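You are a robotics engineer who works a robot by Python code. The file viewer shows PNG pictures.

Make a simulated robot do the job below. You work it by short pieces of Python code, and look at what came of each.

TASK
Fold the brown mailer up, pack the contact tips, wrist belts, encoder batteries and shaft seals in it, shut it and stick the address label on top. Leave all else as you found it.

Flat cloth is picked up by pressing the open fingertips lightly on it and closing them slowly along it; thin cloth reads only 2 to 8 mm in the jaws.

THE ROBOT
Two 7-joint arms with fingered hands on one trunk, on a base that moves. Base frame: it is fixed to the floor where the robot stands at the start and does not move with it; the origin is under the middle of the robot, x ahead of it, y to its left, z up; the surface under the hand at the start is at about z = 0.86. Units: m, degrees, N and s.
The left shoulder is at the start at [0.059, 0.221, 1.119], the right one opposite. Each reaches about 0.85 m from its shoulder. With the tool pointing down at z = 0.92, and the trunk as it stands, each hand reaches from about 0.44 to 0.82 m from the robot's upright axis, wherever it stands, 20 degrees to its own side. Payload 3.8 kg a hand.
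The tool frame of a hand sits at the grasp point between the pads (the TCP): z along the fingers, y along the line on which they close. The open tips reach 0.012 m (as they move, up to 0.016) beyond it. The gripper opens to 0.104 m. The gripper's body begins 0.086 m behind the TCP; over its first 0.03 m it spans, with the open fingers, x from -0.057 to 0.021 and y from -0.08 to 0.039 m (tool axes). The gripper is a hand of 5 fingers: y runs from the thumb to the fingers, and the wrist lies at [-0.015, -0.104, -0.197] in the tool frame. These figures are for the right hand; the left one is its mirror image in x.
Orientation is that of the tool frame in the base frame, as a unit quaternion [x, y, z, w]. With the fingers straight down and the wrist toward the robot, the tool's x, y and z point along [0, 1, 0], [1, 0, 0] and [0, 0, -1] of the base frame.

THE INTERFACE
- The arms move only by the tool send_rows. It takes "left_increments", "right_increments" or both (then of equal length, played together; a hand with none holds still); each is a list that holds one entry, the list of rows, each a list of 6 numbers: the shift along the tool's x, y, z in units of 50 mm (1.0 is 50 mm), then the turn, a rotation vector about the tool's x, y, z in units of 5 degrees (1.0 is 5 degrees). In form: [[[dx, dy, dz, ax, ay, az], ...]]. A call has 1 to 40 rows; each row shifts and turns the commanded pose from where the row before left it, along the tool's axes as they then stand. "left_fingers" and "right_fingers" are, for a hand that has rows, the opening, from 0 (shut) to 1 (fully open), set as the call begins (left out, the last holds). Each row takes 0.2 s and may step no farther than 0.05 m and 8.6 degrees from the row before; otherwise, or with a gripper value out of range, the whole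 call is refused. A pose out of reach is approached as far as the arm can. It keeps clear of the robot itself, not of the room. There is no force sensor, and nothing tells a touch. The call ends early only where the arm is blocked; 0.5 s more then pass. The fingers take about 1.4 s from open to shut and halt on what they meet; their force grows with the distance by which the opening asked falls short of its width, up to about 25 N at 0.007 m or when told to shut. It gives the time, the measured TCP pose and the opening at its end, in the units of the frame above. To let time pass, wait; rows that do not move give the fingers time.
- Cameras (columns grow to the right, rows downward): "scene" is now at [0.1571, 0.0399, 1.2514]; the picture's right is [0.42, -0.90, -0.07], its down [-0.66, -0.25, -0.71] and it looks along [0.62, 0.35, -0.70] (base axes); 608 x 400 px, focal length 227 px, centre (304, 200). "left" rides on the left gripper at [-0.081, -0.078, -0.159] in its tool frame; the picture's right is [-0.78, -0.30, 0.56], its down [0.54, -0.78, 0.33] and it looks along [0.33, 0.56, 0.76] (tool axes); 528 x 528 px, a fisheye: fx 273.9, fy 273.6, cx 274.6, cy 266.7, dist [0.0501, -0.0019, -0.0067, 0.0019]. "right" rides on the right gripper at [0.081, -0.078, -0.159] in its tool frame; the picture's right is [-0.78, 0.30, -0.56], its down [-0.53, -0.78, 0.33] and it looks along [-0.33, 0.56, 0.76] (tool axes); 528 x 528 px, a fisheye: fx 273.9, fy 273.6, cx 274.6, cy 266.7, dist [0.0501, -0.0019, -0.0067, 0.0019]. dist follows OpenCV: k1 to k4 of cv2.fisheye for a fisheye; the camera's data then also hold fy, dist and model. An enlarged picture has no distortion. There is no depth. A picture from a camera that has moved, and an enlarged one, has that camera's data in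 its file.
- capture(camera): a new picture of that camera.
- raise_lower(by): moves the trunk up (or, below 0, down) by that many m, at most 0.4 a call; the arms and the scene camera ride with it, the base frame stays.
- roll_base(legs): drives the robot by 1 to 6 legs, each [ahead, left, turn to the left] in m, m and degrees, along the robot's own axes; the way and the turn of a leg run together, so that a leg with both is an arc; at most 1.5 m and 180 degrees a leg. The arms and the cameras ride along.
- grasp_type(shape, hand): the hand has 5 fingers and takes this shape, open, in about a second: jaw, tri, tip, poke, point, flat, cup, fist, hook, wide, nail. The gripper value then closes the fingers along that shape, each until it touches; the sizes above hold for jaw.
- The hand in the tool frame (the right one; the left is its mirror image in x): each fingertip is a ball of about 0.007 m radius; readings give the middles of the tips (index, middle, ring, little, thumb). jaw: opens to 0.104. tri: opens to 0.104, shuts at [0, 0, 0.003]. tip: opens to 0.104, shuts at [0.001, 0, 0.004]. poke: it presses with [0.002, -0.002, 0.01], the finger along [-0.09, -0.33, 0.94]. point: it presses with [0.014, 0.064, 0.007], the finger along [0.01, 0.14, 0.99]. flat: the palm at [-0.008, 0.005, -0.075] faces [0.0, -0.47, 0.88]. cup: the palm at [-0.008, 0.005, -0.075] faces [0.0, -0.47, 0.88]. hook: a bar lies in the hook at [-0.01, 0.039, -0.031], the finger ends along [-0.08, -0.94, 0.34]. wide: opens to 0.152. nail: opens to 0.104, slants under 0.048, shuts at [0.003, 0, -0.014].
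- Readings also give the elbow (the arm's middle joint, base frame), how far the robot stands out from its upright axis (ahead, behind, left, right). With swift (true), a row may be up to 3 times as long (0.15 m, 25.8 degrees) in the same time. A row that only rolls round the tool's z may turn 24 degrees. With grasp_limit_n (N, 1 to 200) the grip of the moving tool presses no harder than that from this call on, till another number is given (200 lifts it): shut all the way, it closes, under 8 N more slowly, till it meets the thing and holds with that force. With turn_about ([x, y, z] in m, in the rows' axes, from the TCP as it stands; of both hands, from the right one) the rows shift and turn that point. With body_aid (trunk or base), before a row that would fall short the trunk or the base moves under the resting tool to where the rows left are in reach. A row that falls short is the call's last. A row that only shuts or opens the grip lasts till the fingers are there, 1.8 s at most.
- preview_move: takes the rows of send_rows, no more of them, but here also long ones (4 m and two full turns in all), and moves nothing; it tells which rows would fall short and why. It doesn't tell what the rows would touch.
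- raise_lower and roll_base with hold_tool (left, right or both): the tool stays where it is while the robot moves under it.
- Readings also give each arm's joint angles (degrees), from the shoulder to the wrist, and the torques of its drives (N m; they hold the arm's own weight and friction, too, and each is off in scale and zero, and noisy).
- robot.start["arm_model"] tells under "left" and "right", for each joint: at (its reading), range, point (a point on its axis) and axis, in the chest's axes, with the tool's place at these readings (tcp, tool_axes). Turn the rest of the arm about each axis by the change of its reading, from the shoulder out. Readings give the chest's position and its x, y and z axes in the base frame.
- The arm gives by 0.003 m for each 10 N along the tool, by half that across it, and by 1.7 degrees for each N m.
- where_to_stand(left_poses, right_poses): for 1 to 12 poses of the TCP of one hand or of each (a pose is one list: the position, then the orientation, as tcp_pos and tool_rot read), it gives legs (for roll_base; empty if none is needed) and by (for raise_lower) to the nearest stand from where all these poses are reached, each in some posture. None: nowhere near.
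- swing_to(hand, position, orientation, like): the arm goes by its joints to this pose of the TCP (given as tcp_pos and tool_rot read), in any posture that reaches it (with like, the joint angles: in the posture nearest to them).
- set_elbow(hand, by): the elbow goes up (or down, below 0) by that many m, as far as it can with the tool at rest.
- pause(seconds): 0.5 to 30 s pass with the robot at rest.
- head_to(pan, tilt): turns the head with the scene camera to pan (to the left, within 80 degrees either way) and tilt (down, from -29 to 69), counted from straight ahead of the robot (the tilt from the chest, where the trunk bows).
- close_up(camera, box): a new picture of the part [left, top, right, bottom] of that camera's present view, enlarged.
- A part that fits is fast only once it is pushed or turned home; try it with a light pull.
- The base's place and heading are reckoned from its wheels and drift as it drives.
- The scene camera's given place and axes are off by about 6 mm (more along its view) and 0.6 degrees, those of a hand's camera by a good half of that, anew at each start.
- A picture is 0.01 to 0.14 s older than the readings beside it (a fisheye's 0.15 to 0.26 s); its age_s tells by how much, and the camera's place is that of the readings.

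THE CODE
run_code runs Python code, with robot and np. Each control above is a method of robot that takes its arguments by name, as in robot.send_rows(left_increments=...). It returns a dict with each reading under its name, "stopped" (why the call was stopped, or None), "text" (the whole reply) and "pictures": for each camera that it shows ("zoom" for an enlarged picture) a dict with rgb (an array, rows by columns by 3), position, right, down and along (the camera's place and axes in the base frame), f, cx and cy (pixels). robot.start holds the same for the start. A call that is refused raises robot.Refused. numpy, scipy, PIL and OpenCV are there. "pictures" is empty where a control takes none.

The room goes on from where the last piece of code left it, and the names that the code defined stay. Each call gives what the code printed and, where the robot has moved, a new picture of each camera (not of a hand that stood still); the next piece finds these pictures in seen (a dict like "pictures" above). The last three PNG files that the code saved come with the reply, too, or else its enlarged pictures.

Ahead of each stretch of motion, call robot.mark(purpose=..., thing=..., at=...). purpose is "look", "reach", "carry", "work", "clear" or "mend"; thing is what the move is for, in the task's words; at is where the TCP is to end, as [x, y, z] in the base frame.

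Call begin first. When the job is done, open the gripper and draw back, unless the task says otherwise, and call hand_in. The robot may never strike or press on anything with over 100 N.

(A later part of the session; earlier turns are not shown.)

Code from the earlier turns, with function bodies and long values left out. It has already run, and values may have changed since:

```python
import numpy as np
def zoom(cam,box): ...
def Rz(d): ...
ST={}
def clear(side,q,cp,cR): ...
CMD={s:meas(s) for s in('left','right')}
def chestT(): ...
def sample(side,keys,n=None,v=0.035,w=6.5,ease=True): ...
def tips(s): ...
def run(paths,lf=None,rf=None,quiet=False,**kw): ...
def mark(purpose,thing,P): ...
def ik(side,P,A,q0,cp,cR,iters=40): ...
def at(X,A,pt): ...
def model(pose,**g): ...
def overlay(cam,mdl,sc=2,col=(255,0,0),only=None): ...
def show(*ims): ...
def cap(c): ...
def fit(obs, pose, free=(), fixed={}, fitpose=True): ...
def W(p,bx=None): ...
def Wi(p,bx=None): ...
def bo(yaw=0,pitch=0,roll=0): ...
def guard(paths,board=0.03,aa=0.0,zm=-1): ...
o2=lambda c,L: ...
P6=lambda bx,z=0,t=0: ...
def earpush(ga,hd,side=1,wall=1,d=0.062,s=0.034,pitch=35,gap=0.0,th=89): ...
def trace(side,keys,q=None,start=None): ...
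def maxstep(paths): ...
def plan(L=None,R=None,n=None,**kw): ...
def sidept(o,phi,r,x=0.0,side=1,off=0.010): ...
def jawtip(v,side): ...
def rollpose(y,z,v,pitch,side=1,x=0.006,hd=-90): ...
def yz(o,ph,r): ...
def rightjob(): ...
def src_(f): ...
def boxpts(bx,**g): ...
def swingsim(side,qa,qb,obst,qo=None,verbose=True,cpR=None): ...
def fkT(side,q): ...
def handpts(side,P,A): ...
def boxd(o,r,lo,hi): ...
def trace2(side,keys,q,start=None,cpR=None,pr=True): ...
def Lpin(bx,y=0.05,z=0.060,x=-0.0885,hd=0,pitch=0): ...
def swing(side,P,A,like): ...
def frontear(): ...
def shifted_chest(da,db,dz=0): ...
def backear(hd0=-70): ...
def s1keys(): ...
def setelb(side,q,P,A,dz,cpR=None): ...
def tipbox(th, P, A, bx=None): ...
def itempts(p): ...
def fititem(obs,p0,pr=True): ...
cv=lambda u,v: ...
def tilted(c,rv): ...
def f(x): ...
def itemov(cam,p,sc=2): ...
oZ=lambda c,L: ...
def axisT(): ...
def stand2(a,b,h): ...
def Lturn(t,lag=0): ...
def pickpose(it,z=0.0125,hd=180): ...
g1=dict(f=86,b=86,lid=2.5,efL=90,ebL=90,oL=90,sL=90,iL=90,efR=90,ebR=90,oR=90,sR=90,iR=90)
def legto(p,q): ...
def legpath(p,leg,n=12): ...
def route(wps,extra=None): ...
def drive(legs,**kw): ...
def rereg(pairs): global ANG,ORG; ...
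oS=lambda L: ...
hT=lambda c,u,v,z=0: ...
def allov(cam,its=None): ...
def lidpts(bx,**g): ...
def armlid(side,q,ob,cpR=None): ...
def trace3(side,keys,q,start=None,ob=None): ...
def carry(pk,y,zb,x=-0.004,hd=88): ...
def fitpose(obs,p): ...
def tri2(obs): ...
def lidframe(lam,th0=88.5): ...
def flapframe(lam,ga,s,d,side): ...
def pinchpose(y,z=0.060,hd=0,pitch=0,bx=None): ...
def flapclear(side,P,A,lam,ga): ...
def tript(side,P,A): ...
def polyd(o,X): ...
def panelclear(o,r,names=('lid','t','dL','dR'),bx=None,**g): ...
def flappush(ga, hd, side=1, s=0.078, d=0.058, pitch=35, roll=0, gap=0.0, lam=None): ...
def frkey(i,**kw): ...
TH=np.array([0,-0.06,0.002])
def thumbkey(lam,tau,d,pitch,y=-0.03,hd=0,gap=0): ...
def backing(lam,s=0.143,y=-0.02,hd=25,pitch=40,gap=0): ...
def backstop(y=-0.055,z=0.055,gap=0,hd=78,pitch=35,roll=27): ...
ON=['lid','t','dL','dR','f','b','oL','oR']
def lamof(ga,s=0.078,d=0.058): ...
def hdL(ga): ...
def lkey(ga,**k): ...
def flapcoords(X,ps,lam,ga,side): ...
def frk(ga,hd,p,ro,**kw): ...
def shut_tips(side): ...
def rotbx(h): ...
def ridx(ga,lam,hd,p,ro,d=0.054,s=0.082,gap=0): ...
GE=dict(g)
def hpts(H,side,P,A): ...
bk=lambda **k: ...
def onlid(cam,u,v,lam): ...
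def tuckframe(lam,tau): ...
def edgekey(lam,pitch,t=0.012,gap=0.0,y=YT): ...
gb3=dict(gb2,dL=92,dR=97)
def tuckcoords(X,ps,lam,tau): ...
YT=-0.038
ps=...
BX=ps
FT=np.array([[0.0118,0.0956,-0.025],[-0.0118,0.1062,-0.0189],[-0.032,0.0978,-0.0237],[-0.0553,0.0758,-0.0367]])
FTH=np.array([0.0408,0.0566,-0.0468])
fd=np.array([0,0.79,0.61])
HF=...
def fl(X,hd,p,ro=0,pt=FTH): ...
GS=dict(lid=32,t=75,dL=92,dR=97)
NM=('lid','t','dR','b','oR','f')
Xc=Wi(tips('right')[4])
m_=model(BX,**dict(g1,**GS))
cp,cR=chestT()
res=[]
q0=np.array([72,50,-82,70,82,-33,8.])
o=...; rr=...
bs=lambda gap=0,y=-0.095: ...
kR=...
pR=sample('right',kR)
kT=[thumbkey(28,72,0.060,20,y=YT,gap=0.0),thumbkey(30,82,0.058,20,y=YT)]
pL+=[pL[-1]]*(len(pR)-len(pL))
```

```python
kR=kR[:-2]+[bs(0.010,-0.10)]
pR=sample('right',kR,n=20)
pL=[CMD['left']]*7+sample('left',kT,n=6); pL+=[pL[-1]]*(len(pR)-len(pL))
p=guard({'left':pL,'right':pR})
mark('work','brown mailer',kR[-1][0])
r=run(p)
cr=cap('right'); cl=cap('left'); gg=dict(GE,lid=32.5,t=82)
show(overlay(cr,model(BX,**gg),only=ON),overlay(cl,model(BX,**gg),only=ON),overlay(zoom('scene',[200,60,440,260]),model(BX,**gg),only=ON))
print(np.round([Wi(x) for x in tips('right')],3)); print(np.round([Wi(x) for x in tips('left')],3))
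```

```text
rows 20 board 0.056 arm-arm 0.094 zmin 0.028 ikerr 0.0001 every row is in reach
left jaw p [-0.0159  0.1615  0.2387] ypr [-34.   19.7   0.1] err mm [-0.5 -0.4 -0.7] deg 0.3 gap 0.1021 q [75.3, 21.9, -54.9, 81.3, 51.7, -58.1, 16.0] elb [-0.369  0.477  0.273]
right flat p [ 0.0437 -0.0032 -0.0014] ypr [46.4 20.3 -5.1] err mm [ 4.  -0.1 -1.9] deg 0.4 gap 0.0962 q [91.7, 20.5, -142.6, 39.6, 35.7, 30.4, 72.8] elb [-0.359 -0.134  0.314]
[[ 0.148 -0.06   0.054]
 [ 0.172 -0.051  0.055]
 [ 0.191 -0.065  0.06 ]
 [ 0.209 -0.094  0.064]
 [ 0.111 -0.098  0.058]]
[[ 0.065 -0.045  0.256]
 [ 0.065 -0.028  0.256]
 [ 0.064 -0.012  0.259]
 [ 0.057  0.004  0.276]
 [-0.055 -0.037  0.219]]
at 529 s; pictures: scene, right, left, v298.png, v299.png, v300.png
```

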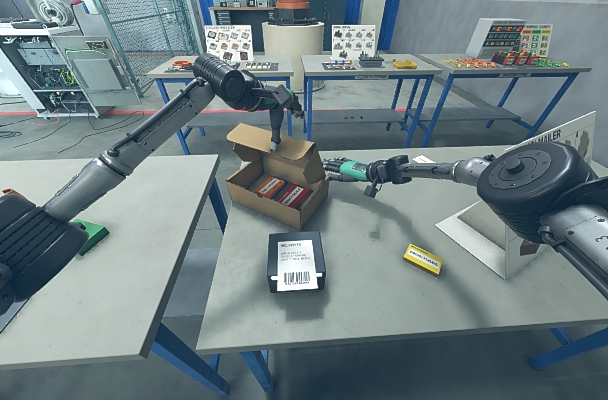

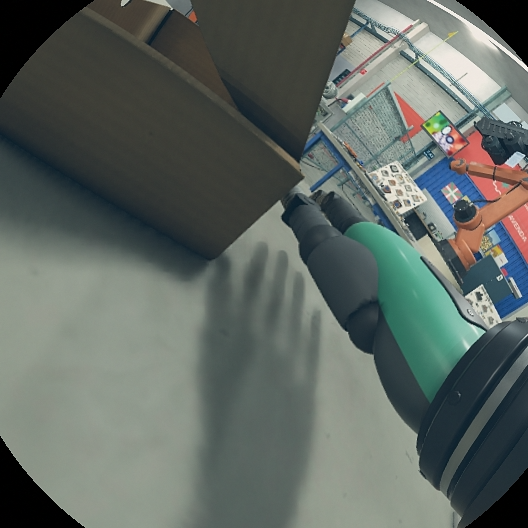

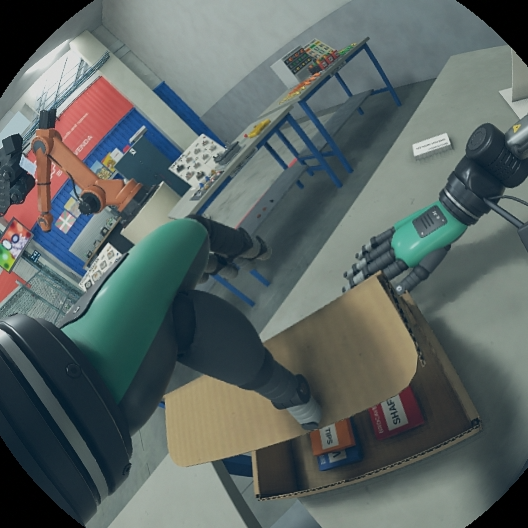

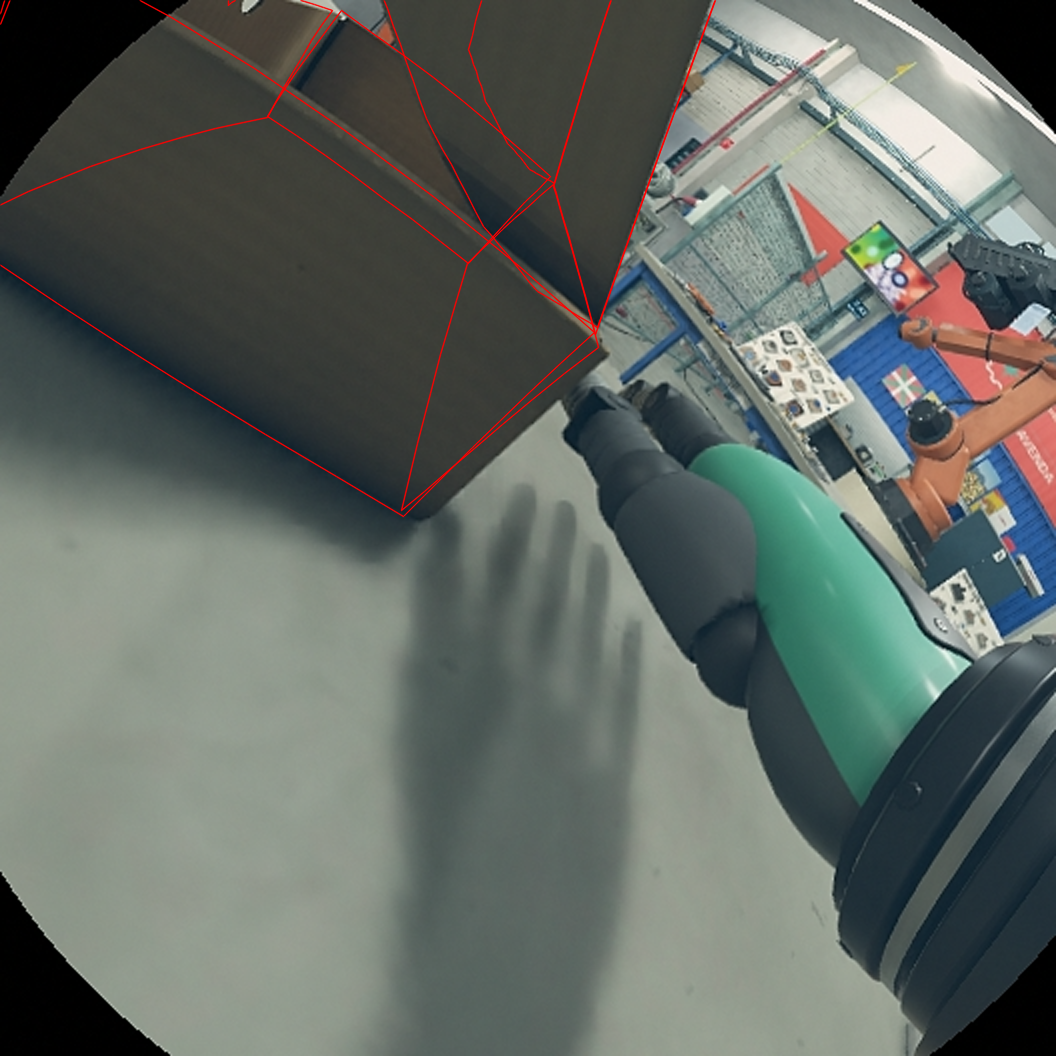

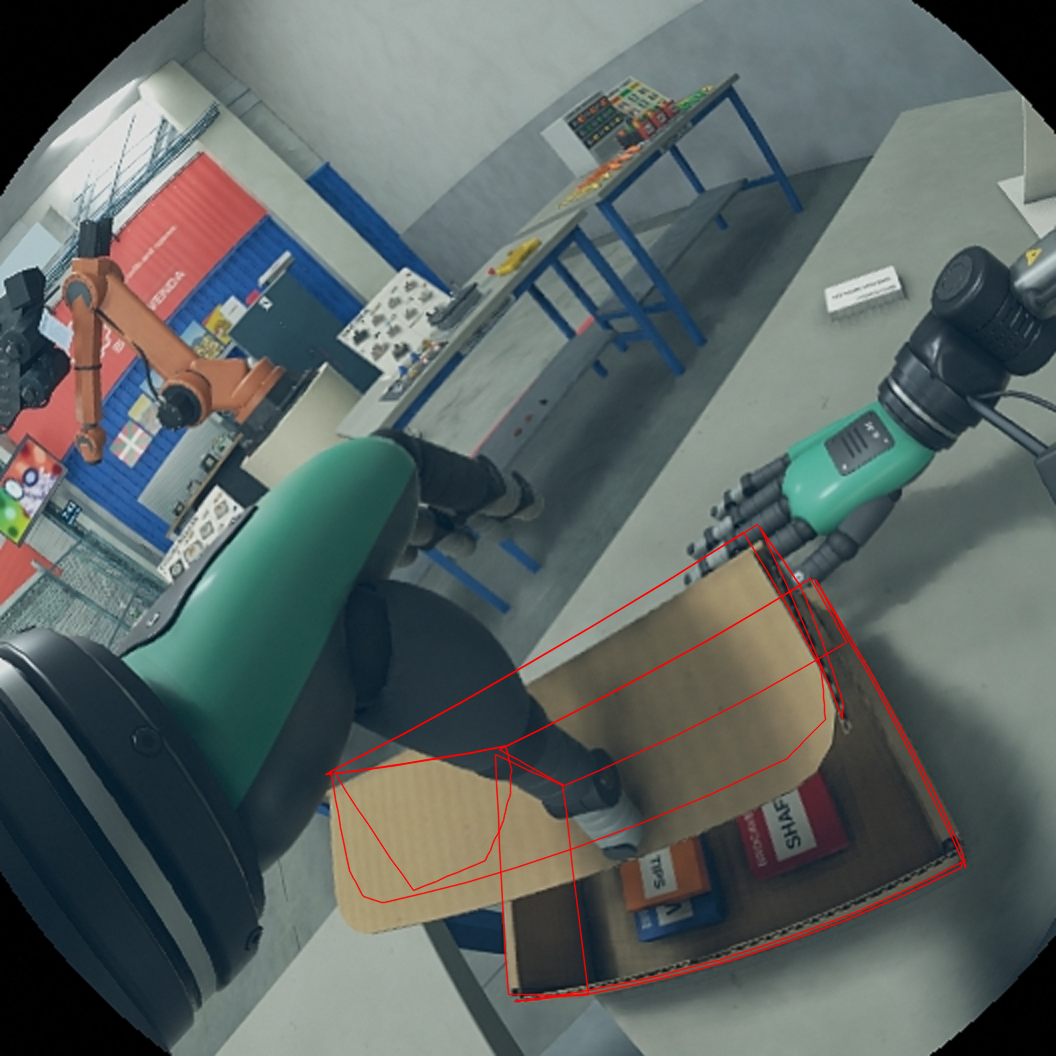

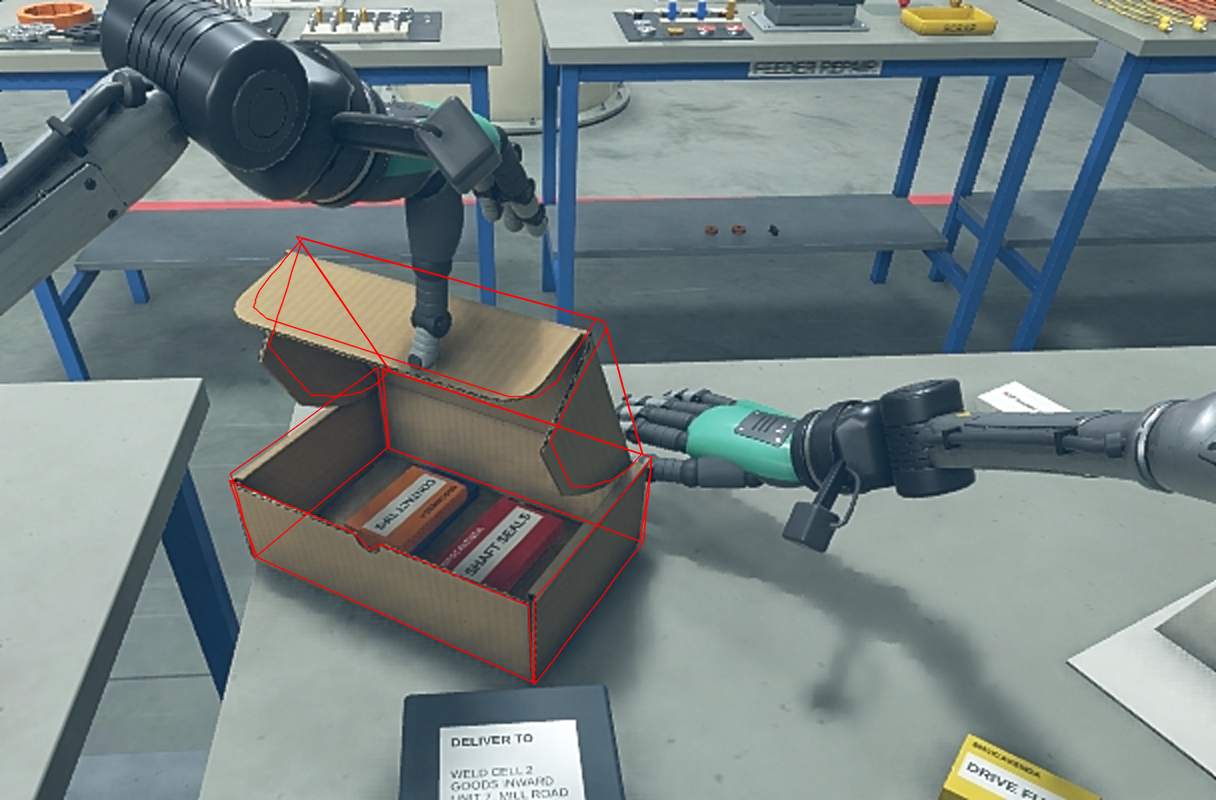

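```python
zs=zoom('scene',[200,60,440,260])
ps,g=fit(o2(cl,[('t',3,345,925),('lid',2,328,783),('lid',3,762,542),('f',2,516,995),('f',6,960,852),('dR',5,846,728),('t',6,831,745)])+o2(zs,[('t',3,236,305),('lid',2,288,251),('lid',3,590,330),('dR',5,541,452)]),BX,{'lid':35,'t':70},fixed=gb3)
show(overlay(cl,model(ps,**g),only=ON),overlay(zs,model(ps,**g),only=ON))
print('thumb',tuckcoords(tips('left')[4],ps,g['lid']-2.5,g['t']),ST['left_fingertips'][4]); print(Wi(tips('right')[4],ps))
print('back-right bottom corner by right cam',Wi(hT(cr,420,521),ps))
```

```text
pose [  0.0017   0.1991 -33.2262] {'f': 86.0, 'b': 86.0, 'efL': 90.0, 'ebL': 90.0, 'oL': 90.0, 'sL': 90.0, 'iL': 90.0, 'efR': 90.0, 'ebR': 90.0, 'oR': 90.0, 'sR': 90.0, 'iR': 90.0, 'dL': 92.0, 'dR': 97.0, 'lid': 36.4, 't': 67.0} res mm [4.1 5.3 2.1 3.1 2.6 1.3 1.9 1.1 2.1 3.8 3.5]
thumb [ 0.0602 -0.0393 -0.0064] [0.0009, -0.0673, -0.0031]
[ 0.107  -0.1017  0.0583]
back-right bottom corner by right cam [ 0.0893 -0.1258  0.    ]
at 529 s; pictures: v301.png, v302.png
```

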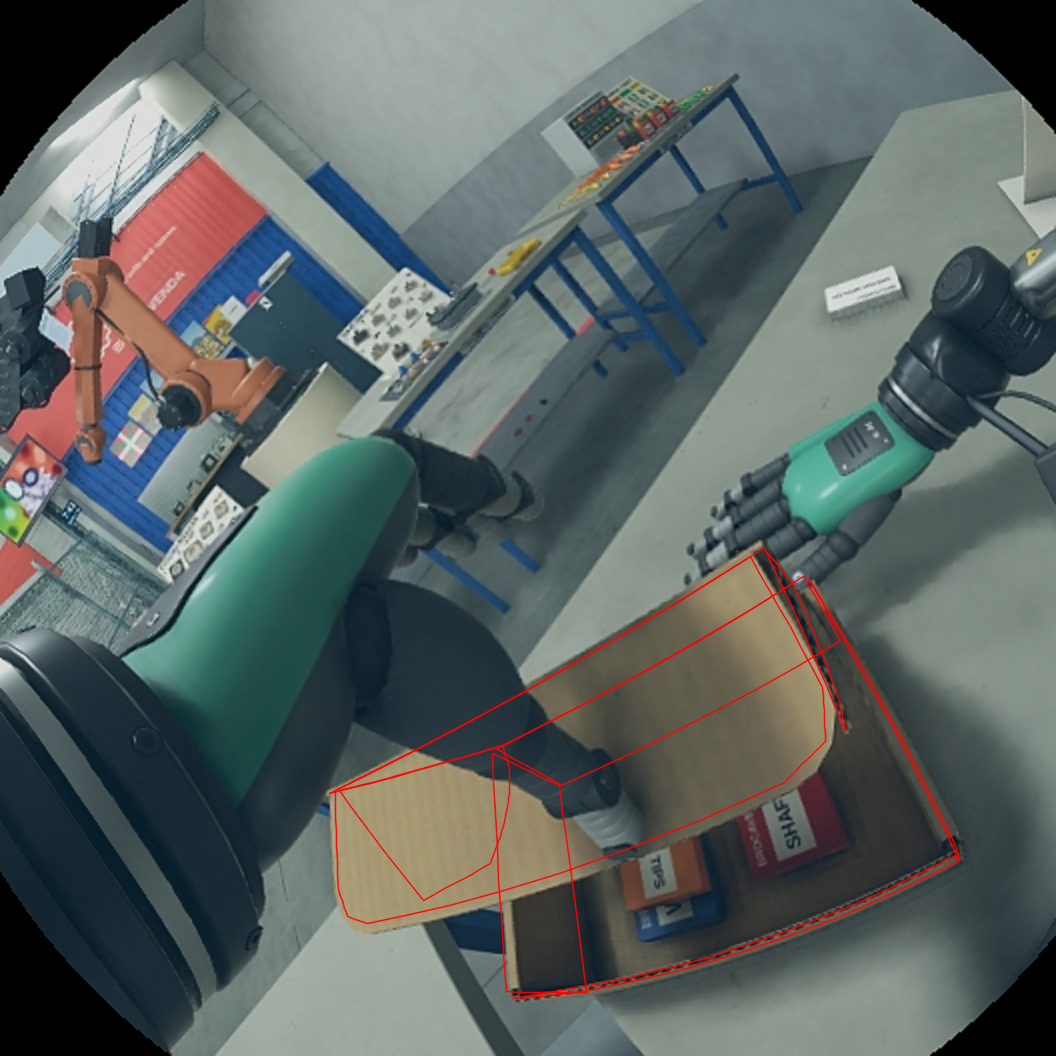

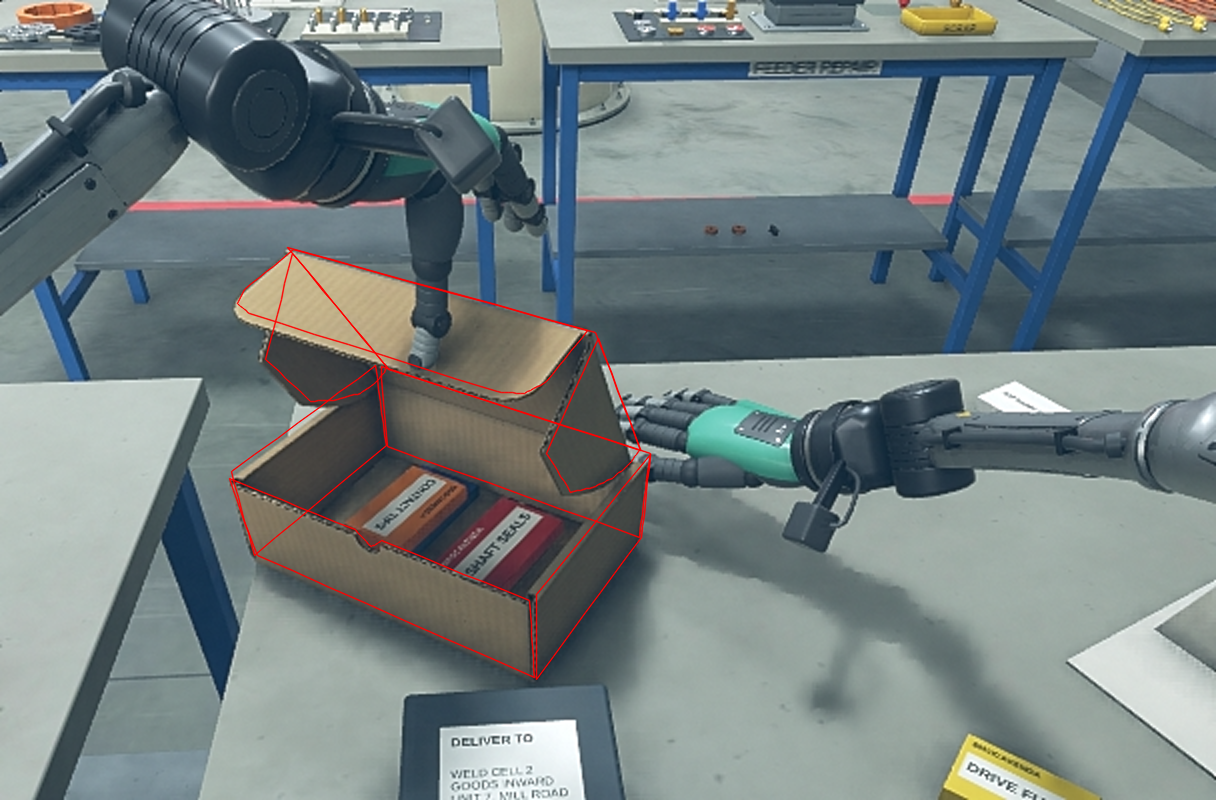

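```python
BX=(0.0005,0.199,-33.4); YT=-0.039
def tk(lam,tau,d,pitch,th=(0.001,-0.069,-0.004),off=0.008):
    K,et,nt=tuckframe(lam,tau); return at(W(K+d*et-off*nt+[0,YT,0]),bo(0,pitch,0),np.array(th))
kT=[tk(37,80,0.058,21),tk(42,92,0.056,22)]
print([np.round(Wi(k[0]+k[1]@np.array([0.001,-0.068,-0.004])),3).tolist() for k in [CMD['left']]+kT])
P,A=CMD['right']; kR=[(P+Rz(BX[2])@np.array([-0.009,0.004,0]),A)]
pR=sample('right',kR,n=2); pL=[CMD['left']]+sample('left',kT,n=7); pR+=[pR[-1]]*(len(pL)-2)
mark('work','brown mailer',kT[-1][0])
r=run(guard({'left':pL,'right':pR}))
cr=cap('right'); cl=cap('left'); zs=zoom('scene',[200,90,380,250]); gg=dict(GE,lid=44.5,t=92)
show(overlay(cl,model(BX,**gg),only=ON),overlay(zs,model(BX,**gg),only=ON))
print(np.round(Wi(tips('right')[4]),4),np.round(Wi(tips('left')[4]),4),ST['left_fingertips'][4],ST['right_fingertips'][4])
```

```text
[[-0.058, -0.038, 0.22], [-0.06, -0.039, 0.2], [-0.063, -0.039, 0.177]]
rows 8 board 0.096 arm-arm 0.201 zmin 0.028 ikerr 0.0001 every row is in reach
left jaw p [-0.0218  0.1652  0.1987] ypr [-33.7  21.4   0.1] err mm [-1.9  0.7  0.1] deg 0.7 gap 0.1021 q [69.7, 24.3, -55.5, 84.8, 47.8, -53.2, 17.6] elb [-0.381  0.491  0.245]
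right flat p [ 0.0343  0.0047 -0.0009] ypr [46.4 20.3 -5.1] err mm [-0.  -0.5 -1.4] deg 0.4 gap 0.0962 q [92.9, 22.9, -138.8, 45.0, 31.9, 26.8, 72.7] elb [-0.361 -0.149  0.323]
[ 0.0967 -0.0994  0.0581] [-0.0634 -0.0389  0.1759] [0.0012, -0.0673, -0.0019] [0.0403, 0.0563, -0.0462]
at 531 s; pictures: scene, right, left, v303.png, v304.png
```

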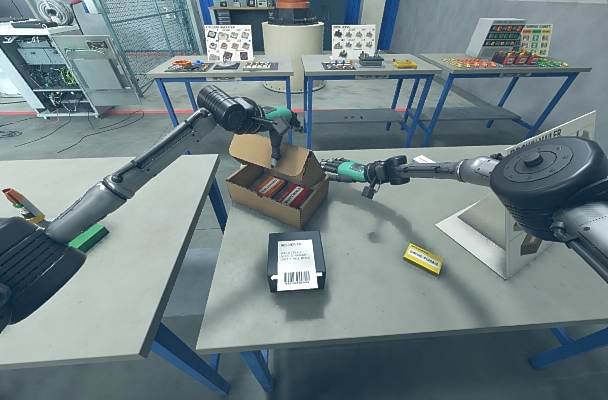

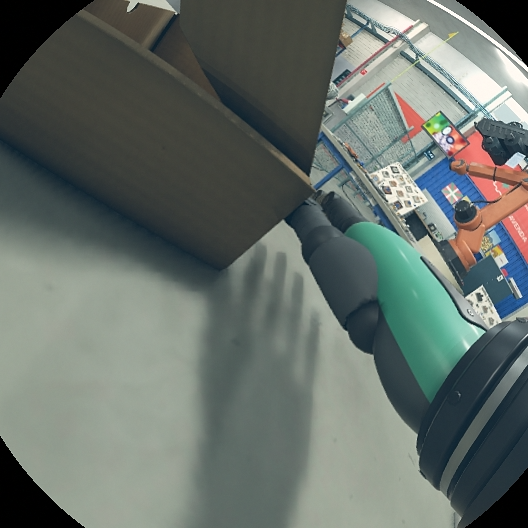

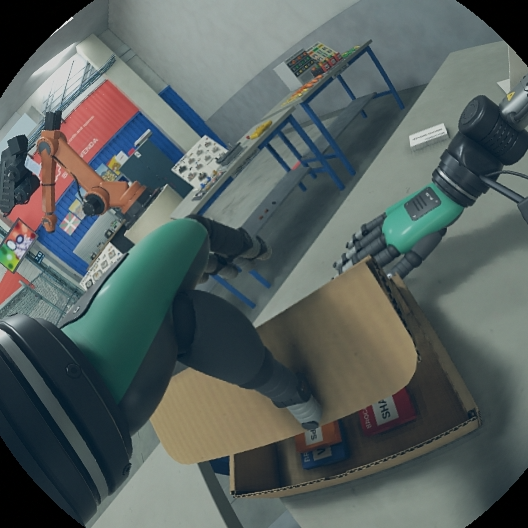

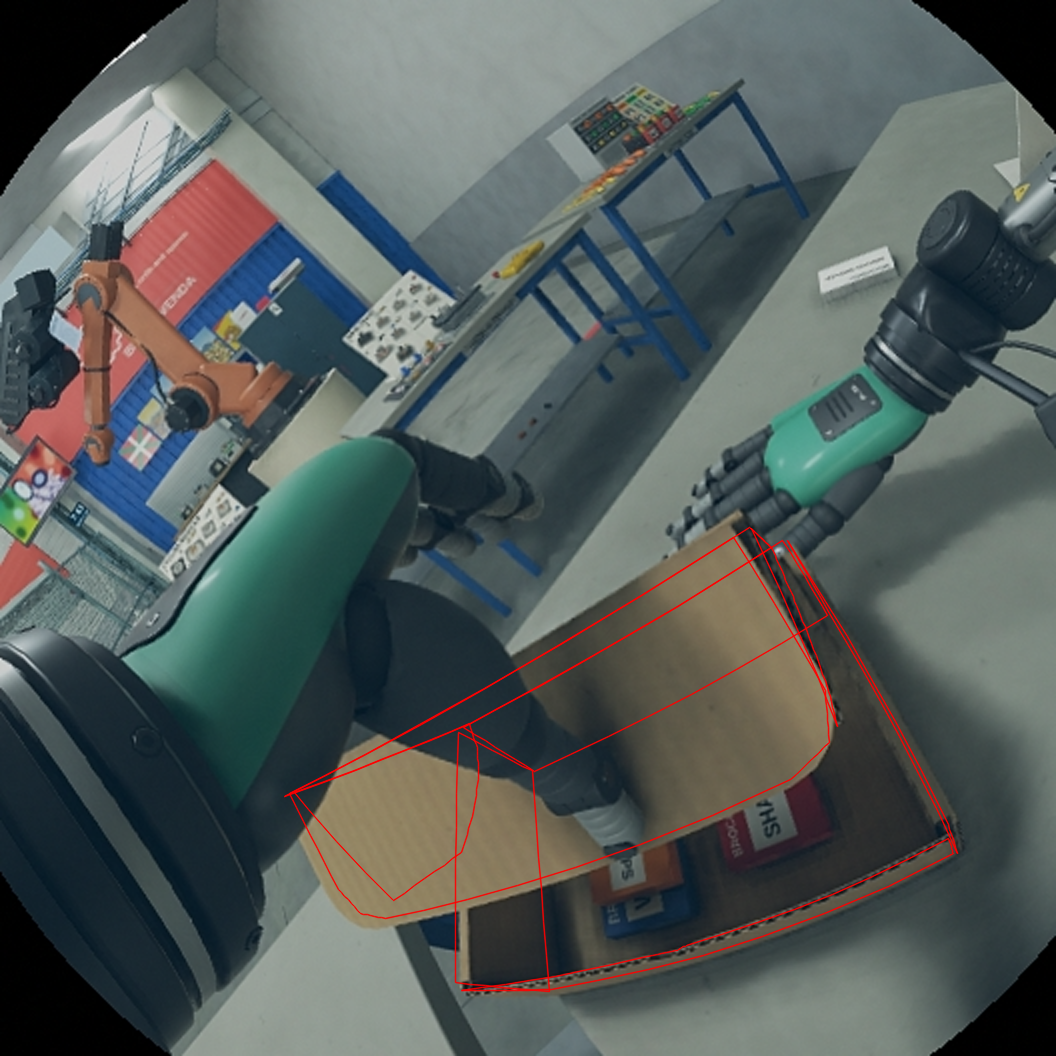

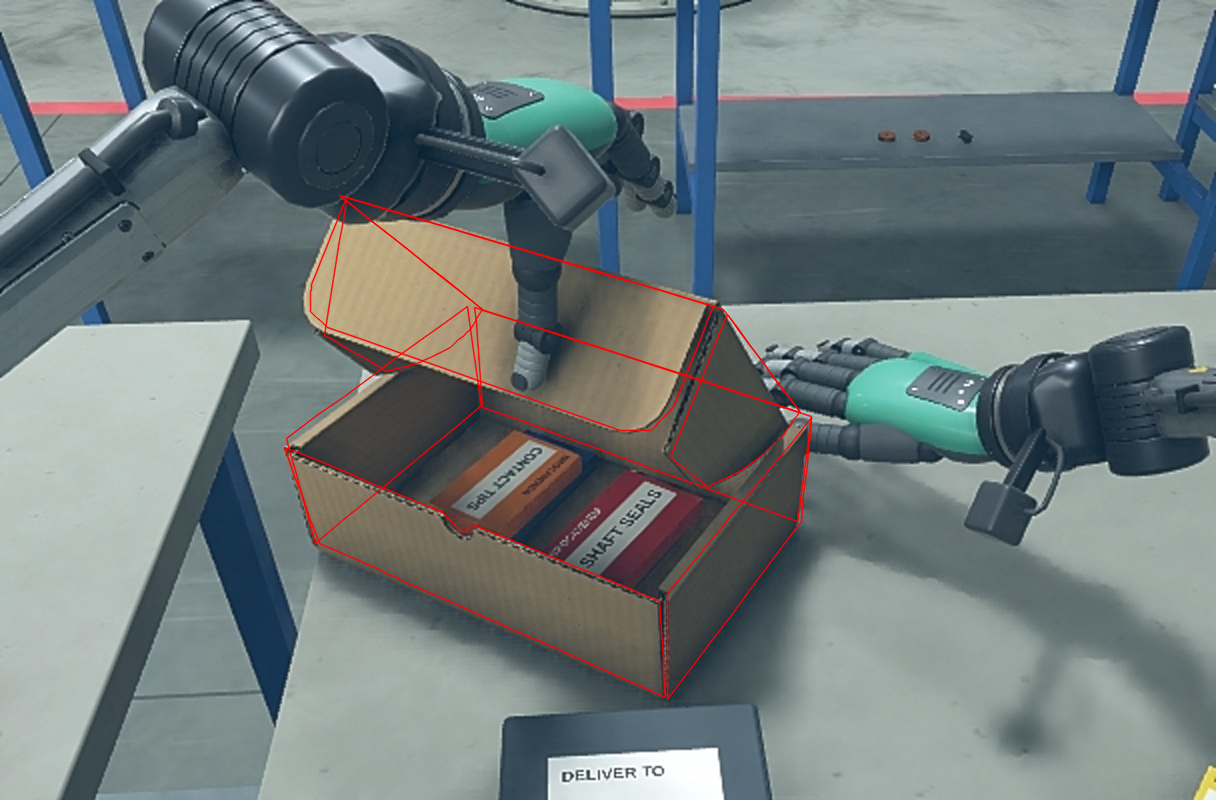

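```python
TH2=np.array([0.001,-0.0675,-0.002])
kT=[tk(51,96,0.055,20,th=TH2),tk(62,100,0.054,17,th=TH2)]
print([np.round(Wi(k[0]+k[1]@TH2),3).tolist() for k in [CMD['left']]+kT])
mark('work','brown mailer',kT[-1][0])
r=run(plan(L=kT,n=7))
cr=cap('right'); cl=cap('left'); zs=zoom('scene',[210,130,350,245]); gg=dict(GE,lid=64.5,t=100)
show(overlay(cl,model(BX,**gg),only=ON),overlay(zs,model(BX,**gg),only=ON),overlay(cr,model(BX,**gg),only=ON))
print(np.round(Wi(tips('right')[4]),4),np.round([Wi(x) for x in tips('left')],4),ST['left_fingertips'][4],ST['right_fingertips'][4])
```

```text
[[-0.061, -0.039, 0.175], [-0.073, -0.039, 0.149], [-0.079, -0.039, 0.116]]
rows 7 board 0.401 arm-arm 0.175 zmin 0.156 ikerr 0.0001 every row is in reach
left jaw p [-0.0359  0.1731  0.1339] ypr [-33.7  16.4   0.3] err mm [-2.8 -0.1  0.3] deg 0.7 gap 0.1021 q [65.7, 25.7, -58.7, 85.0, 46.7, -52.1, 18.2] elb [-0.392  0.494  0.229]
right flat p [ 0.0343  0.0043 -0.0008] ypr [46.2 20.2 -5. ] err mm [-0.  -0.8 -1.3] deg 0.2 gap 0.0962 q [93.0, 22.9, -138.9, 44.9, 31.9, 26.9, 73.0] elb [-0.361 -0.149  0.323]
[ 0.0984 -0.099   0.059 ] [[ 0.0405 -0.0483  0.1474]
 [ 0.0409 -0.0309  0.1475]
 [ 0.04   -0.0148  0.1511]
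 [ 0.0336  0.0007  0.1685]
 [-0.081  -0.0403  0.1173]] [0.001, -0.0669, -0.0024] [0.0391, 0.0571, -0.0466]
at 532 s; pictures: scene, left, v305.png, v306.png, v307.png
```

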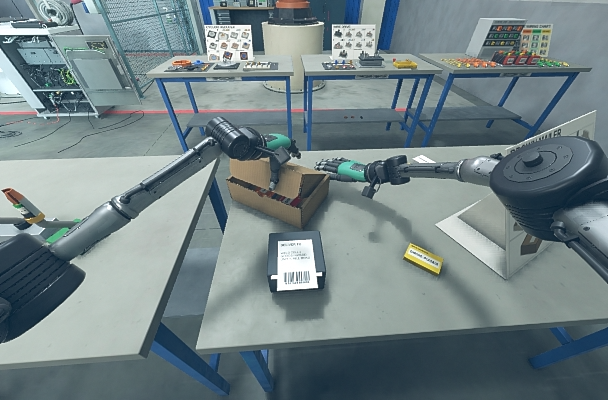

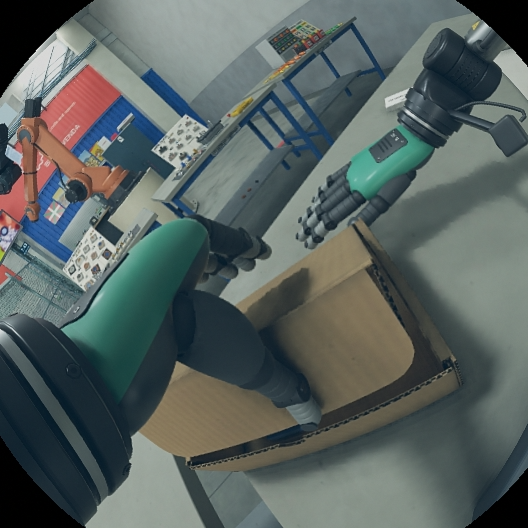

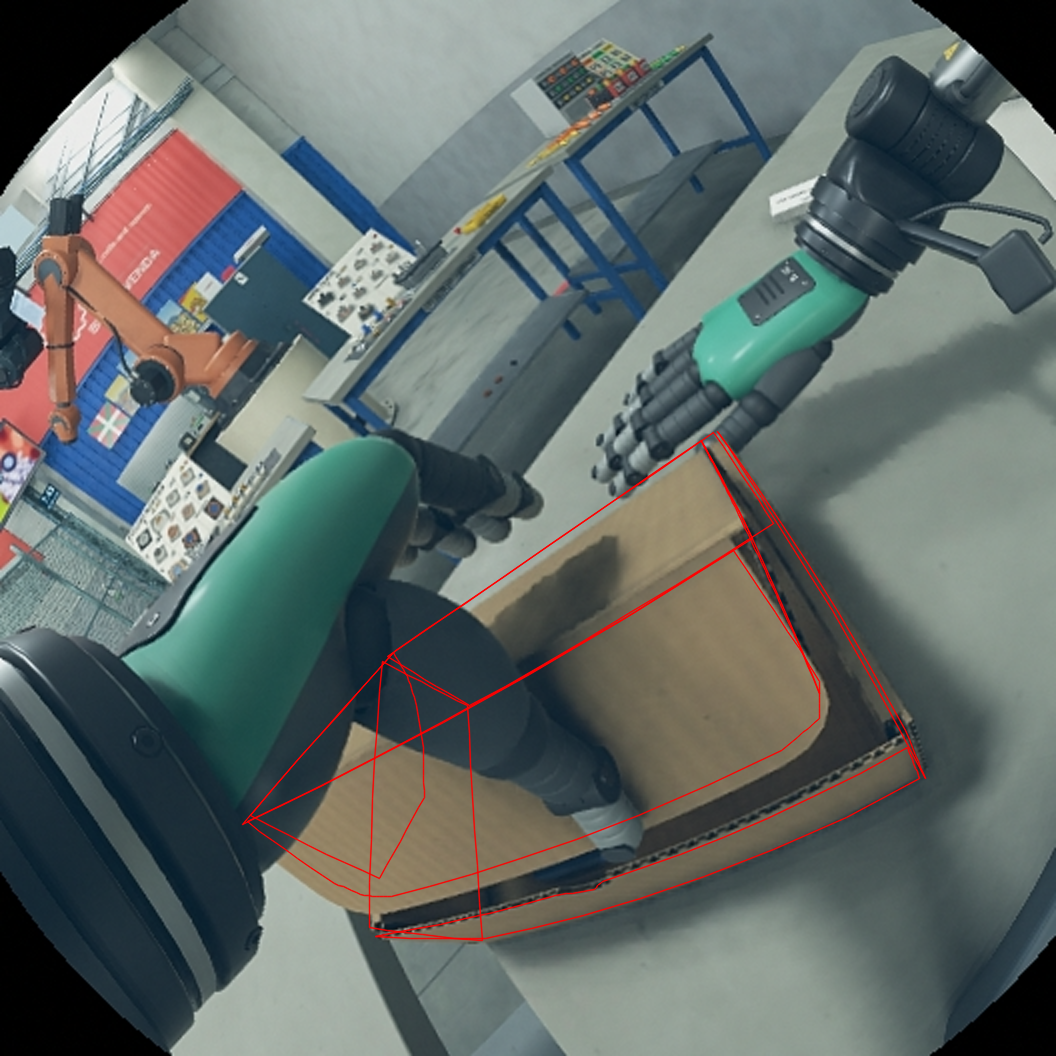

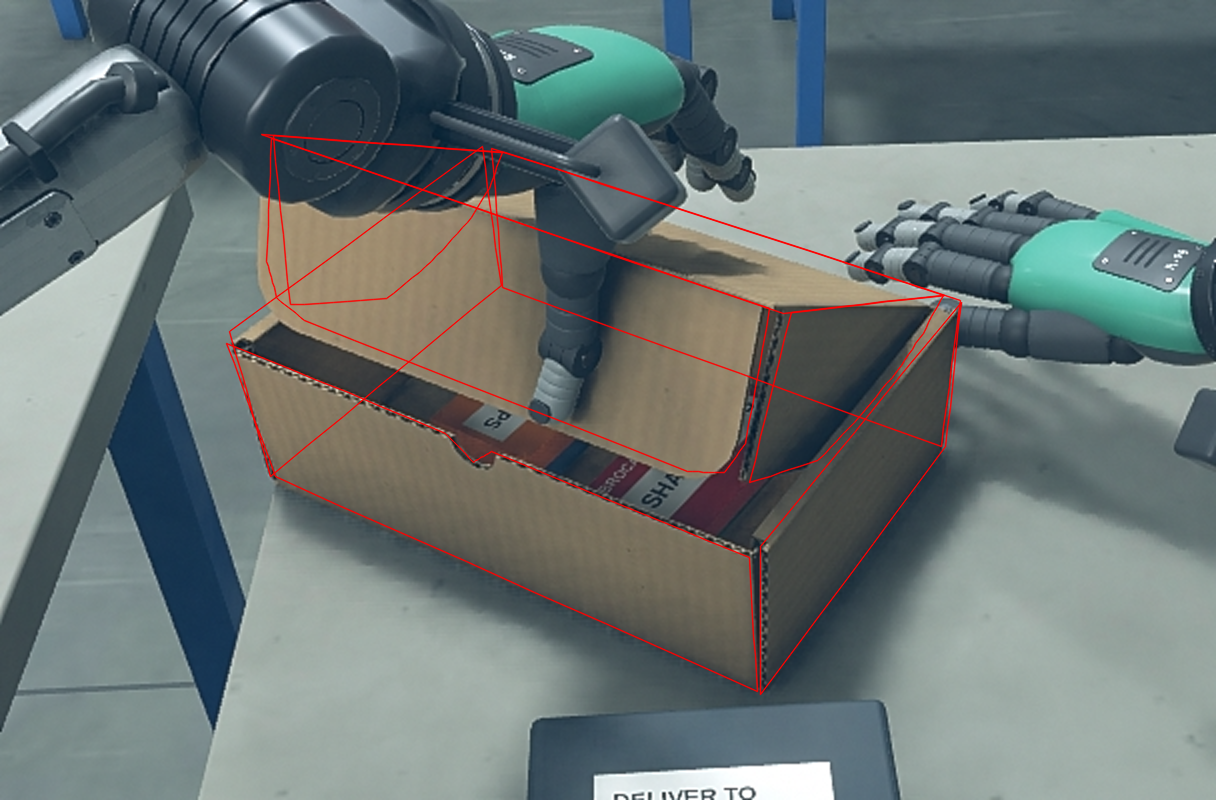

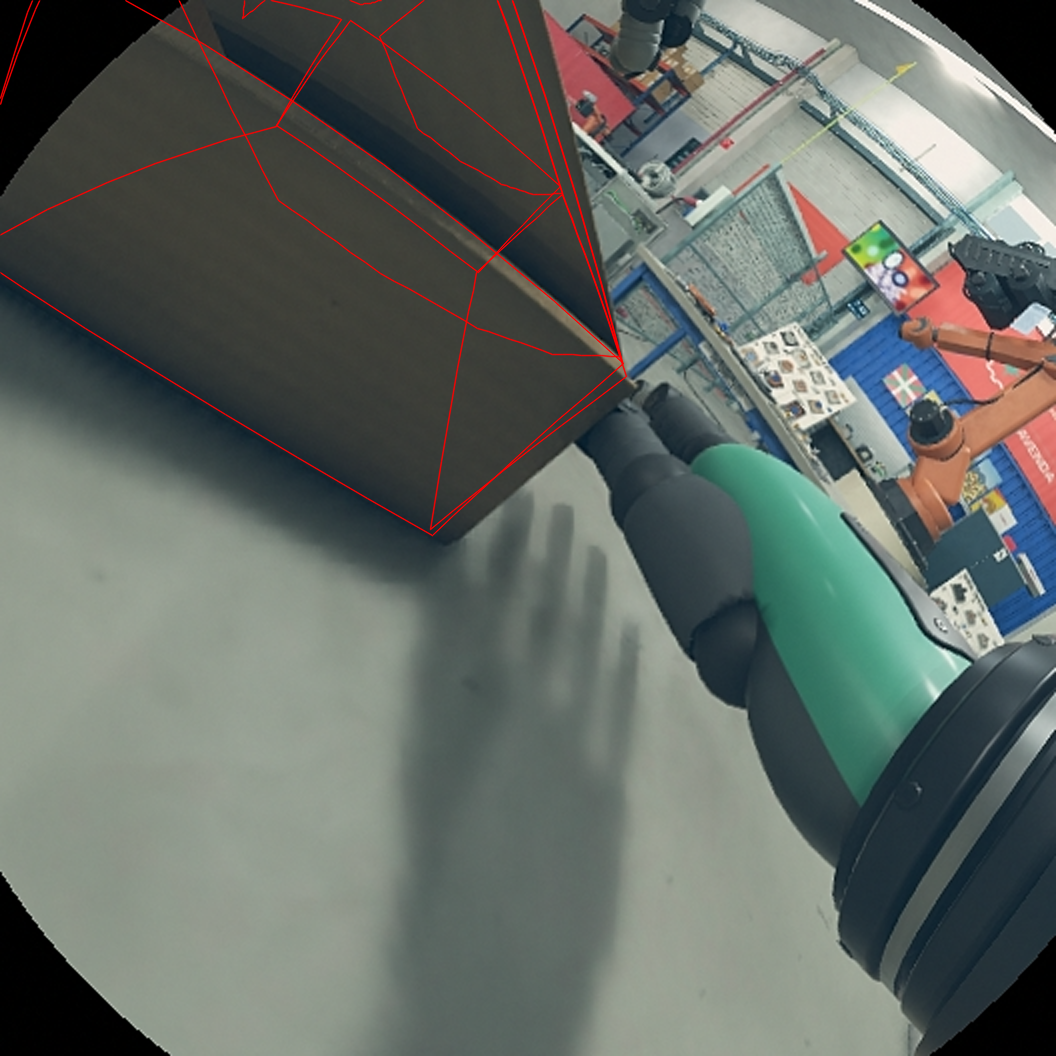

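```python
def tkx(x,z,pitch,th=TH2): return at(W([x,YT,z]),bo(0,pitch,0),np.array(th))
kT=[tkx(-0.0805,0.104,14),tkx(-0.0815,0.0925,11.5)]
print([np.round(Wi(k[0]+k[1]@np.array([0,0.0585,0.003])),3).tolist() for k in kT])
mark('work','brown mailer',kT[-1][0])
r=run(plan(L=kT,n=5))
cr=cap('right'); cl=cap('left'); zs=zoom('scene',[210,130,350,245]); gg=dict(GE,lid=72,t=99)
show(overlay(cl,model(BX,**gg),only=['lid','t','f']),overlay(zs,model(BX,**gg),only=['lid','t','f']),overlay(cr,model(BX,**gg),only=['lid','oR']))
print(np.round(Wi(tips('right')[4]),4),np.round([Wi(x) for x in tips('left')],4),ST['left_fingertips'],ST['right_fingertips'][4])
```

```text
[[0.043, -0.04, 0.13], [0.043, -0.04, 0.113]]
rows 5 board 0.395 arm-arm 0.165 zmin 0.135 ikerr 0.0001 every row is in reach
left jaw p [-0.0378  0.1749  0.1057] ypr [-33.9  11.4  -0.2] err mm [-3.8  1.   1.7] deg 0.5 gap 0.1021 q [65.9, 23.7, -59.9, 80.5, 49.1, -54.1, 15.5] elb [-0.388  0.483  0.226]
right flat p [0.0374 0.0034 0.001 ] ypr [45.8 20.3 -4.5] err mm [ 3.  -1.7  0.5] deg 0.7 gap 0.0962 q [92.9, 22.8, -139.2, 44.4, 32.0, 27.2, 73.7] elb [-0.359 -0.147  0.317]
[ 0.1034 -0.098   0.0626] [[ 0.0389 -0.0479  0.1143]
 [ 0.0393 -0.0305  0.1142]
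 [ 0.0388 -0.0144  0.1176]
 [ 0.0339  0.0014  0.1354]
 [-0.0864 -0.0389  0.0955]] [[-0.0062, 0.0582, 0.003], [0.0112, 0.0585, 0.0031], [0.0273, 0.0586, -0.0005], [0.0429, 0.0572, -0.019], [0.0018, -0.0684, -0.0034]] [0.0379, 0.0577, -0.0478]
at 534 s; pictures: scene, left, v308.png, v309.png, v310.png
```

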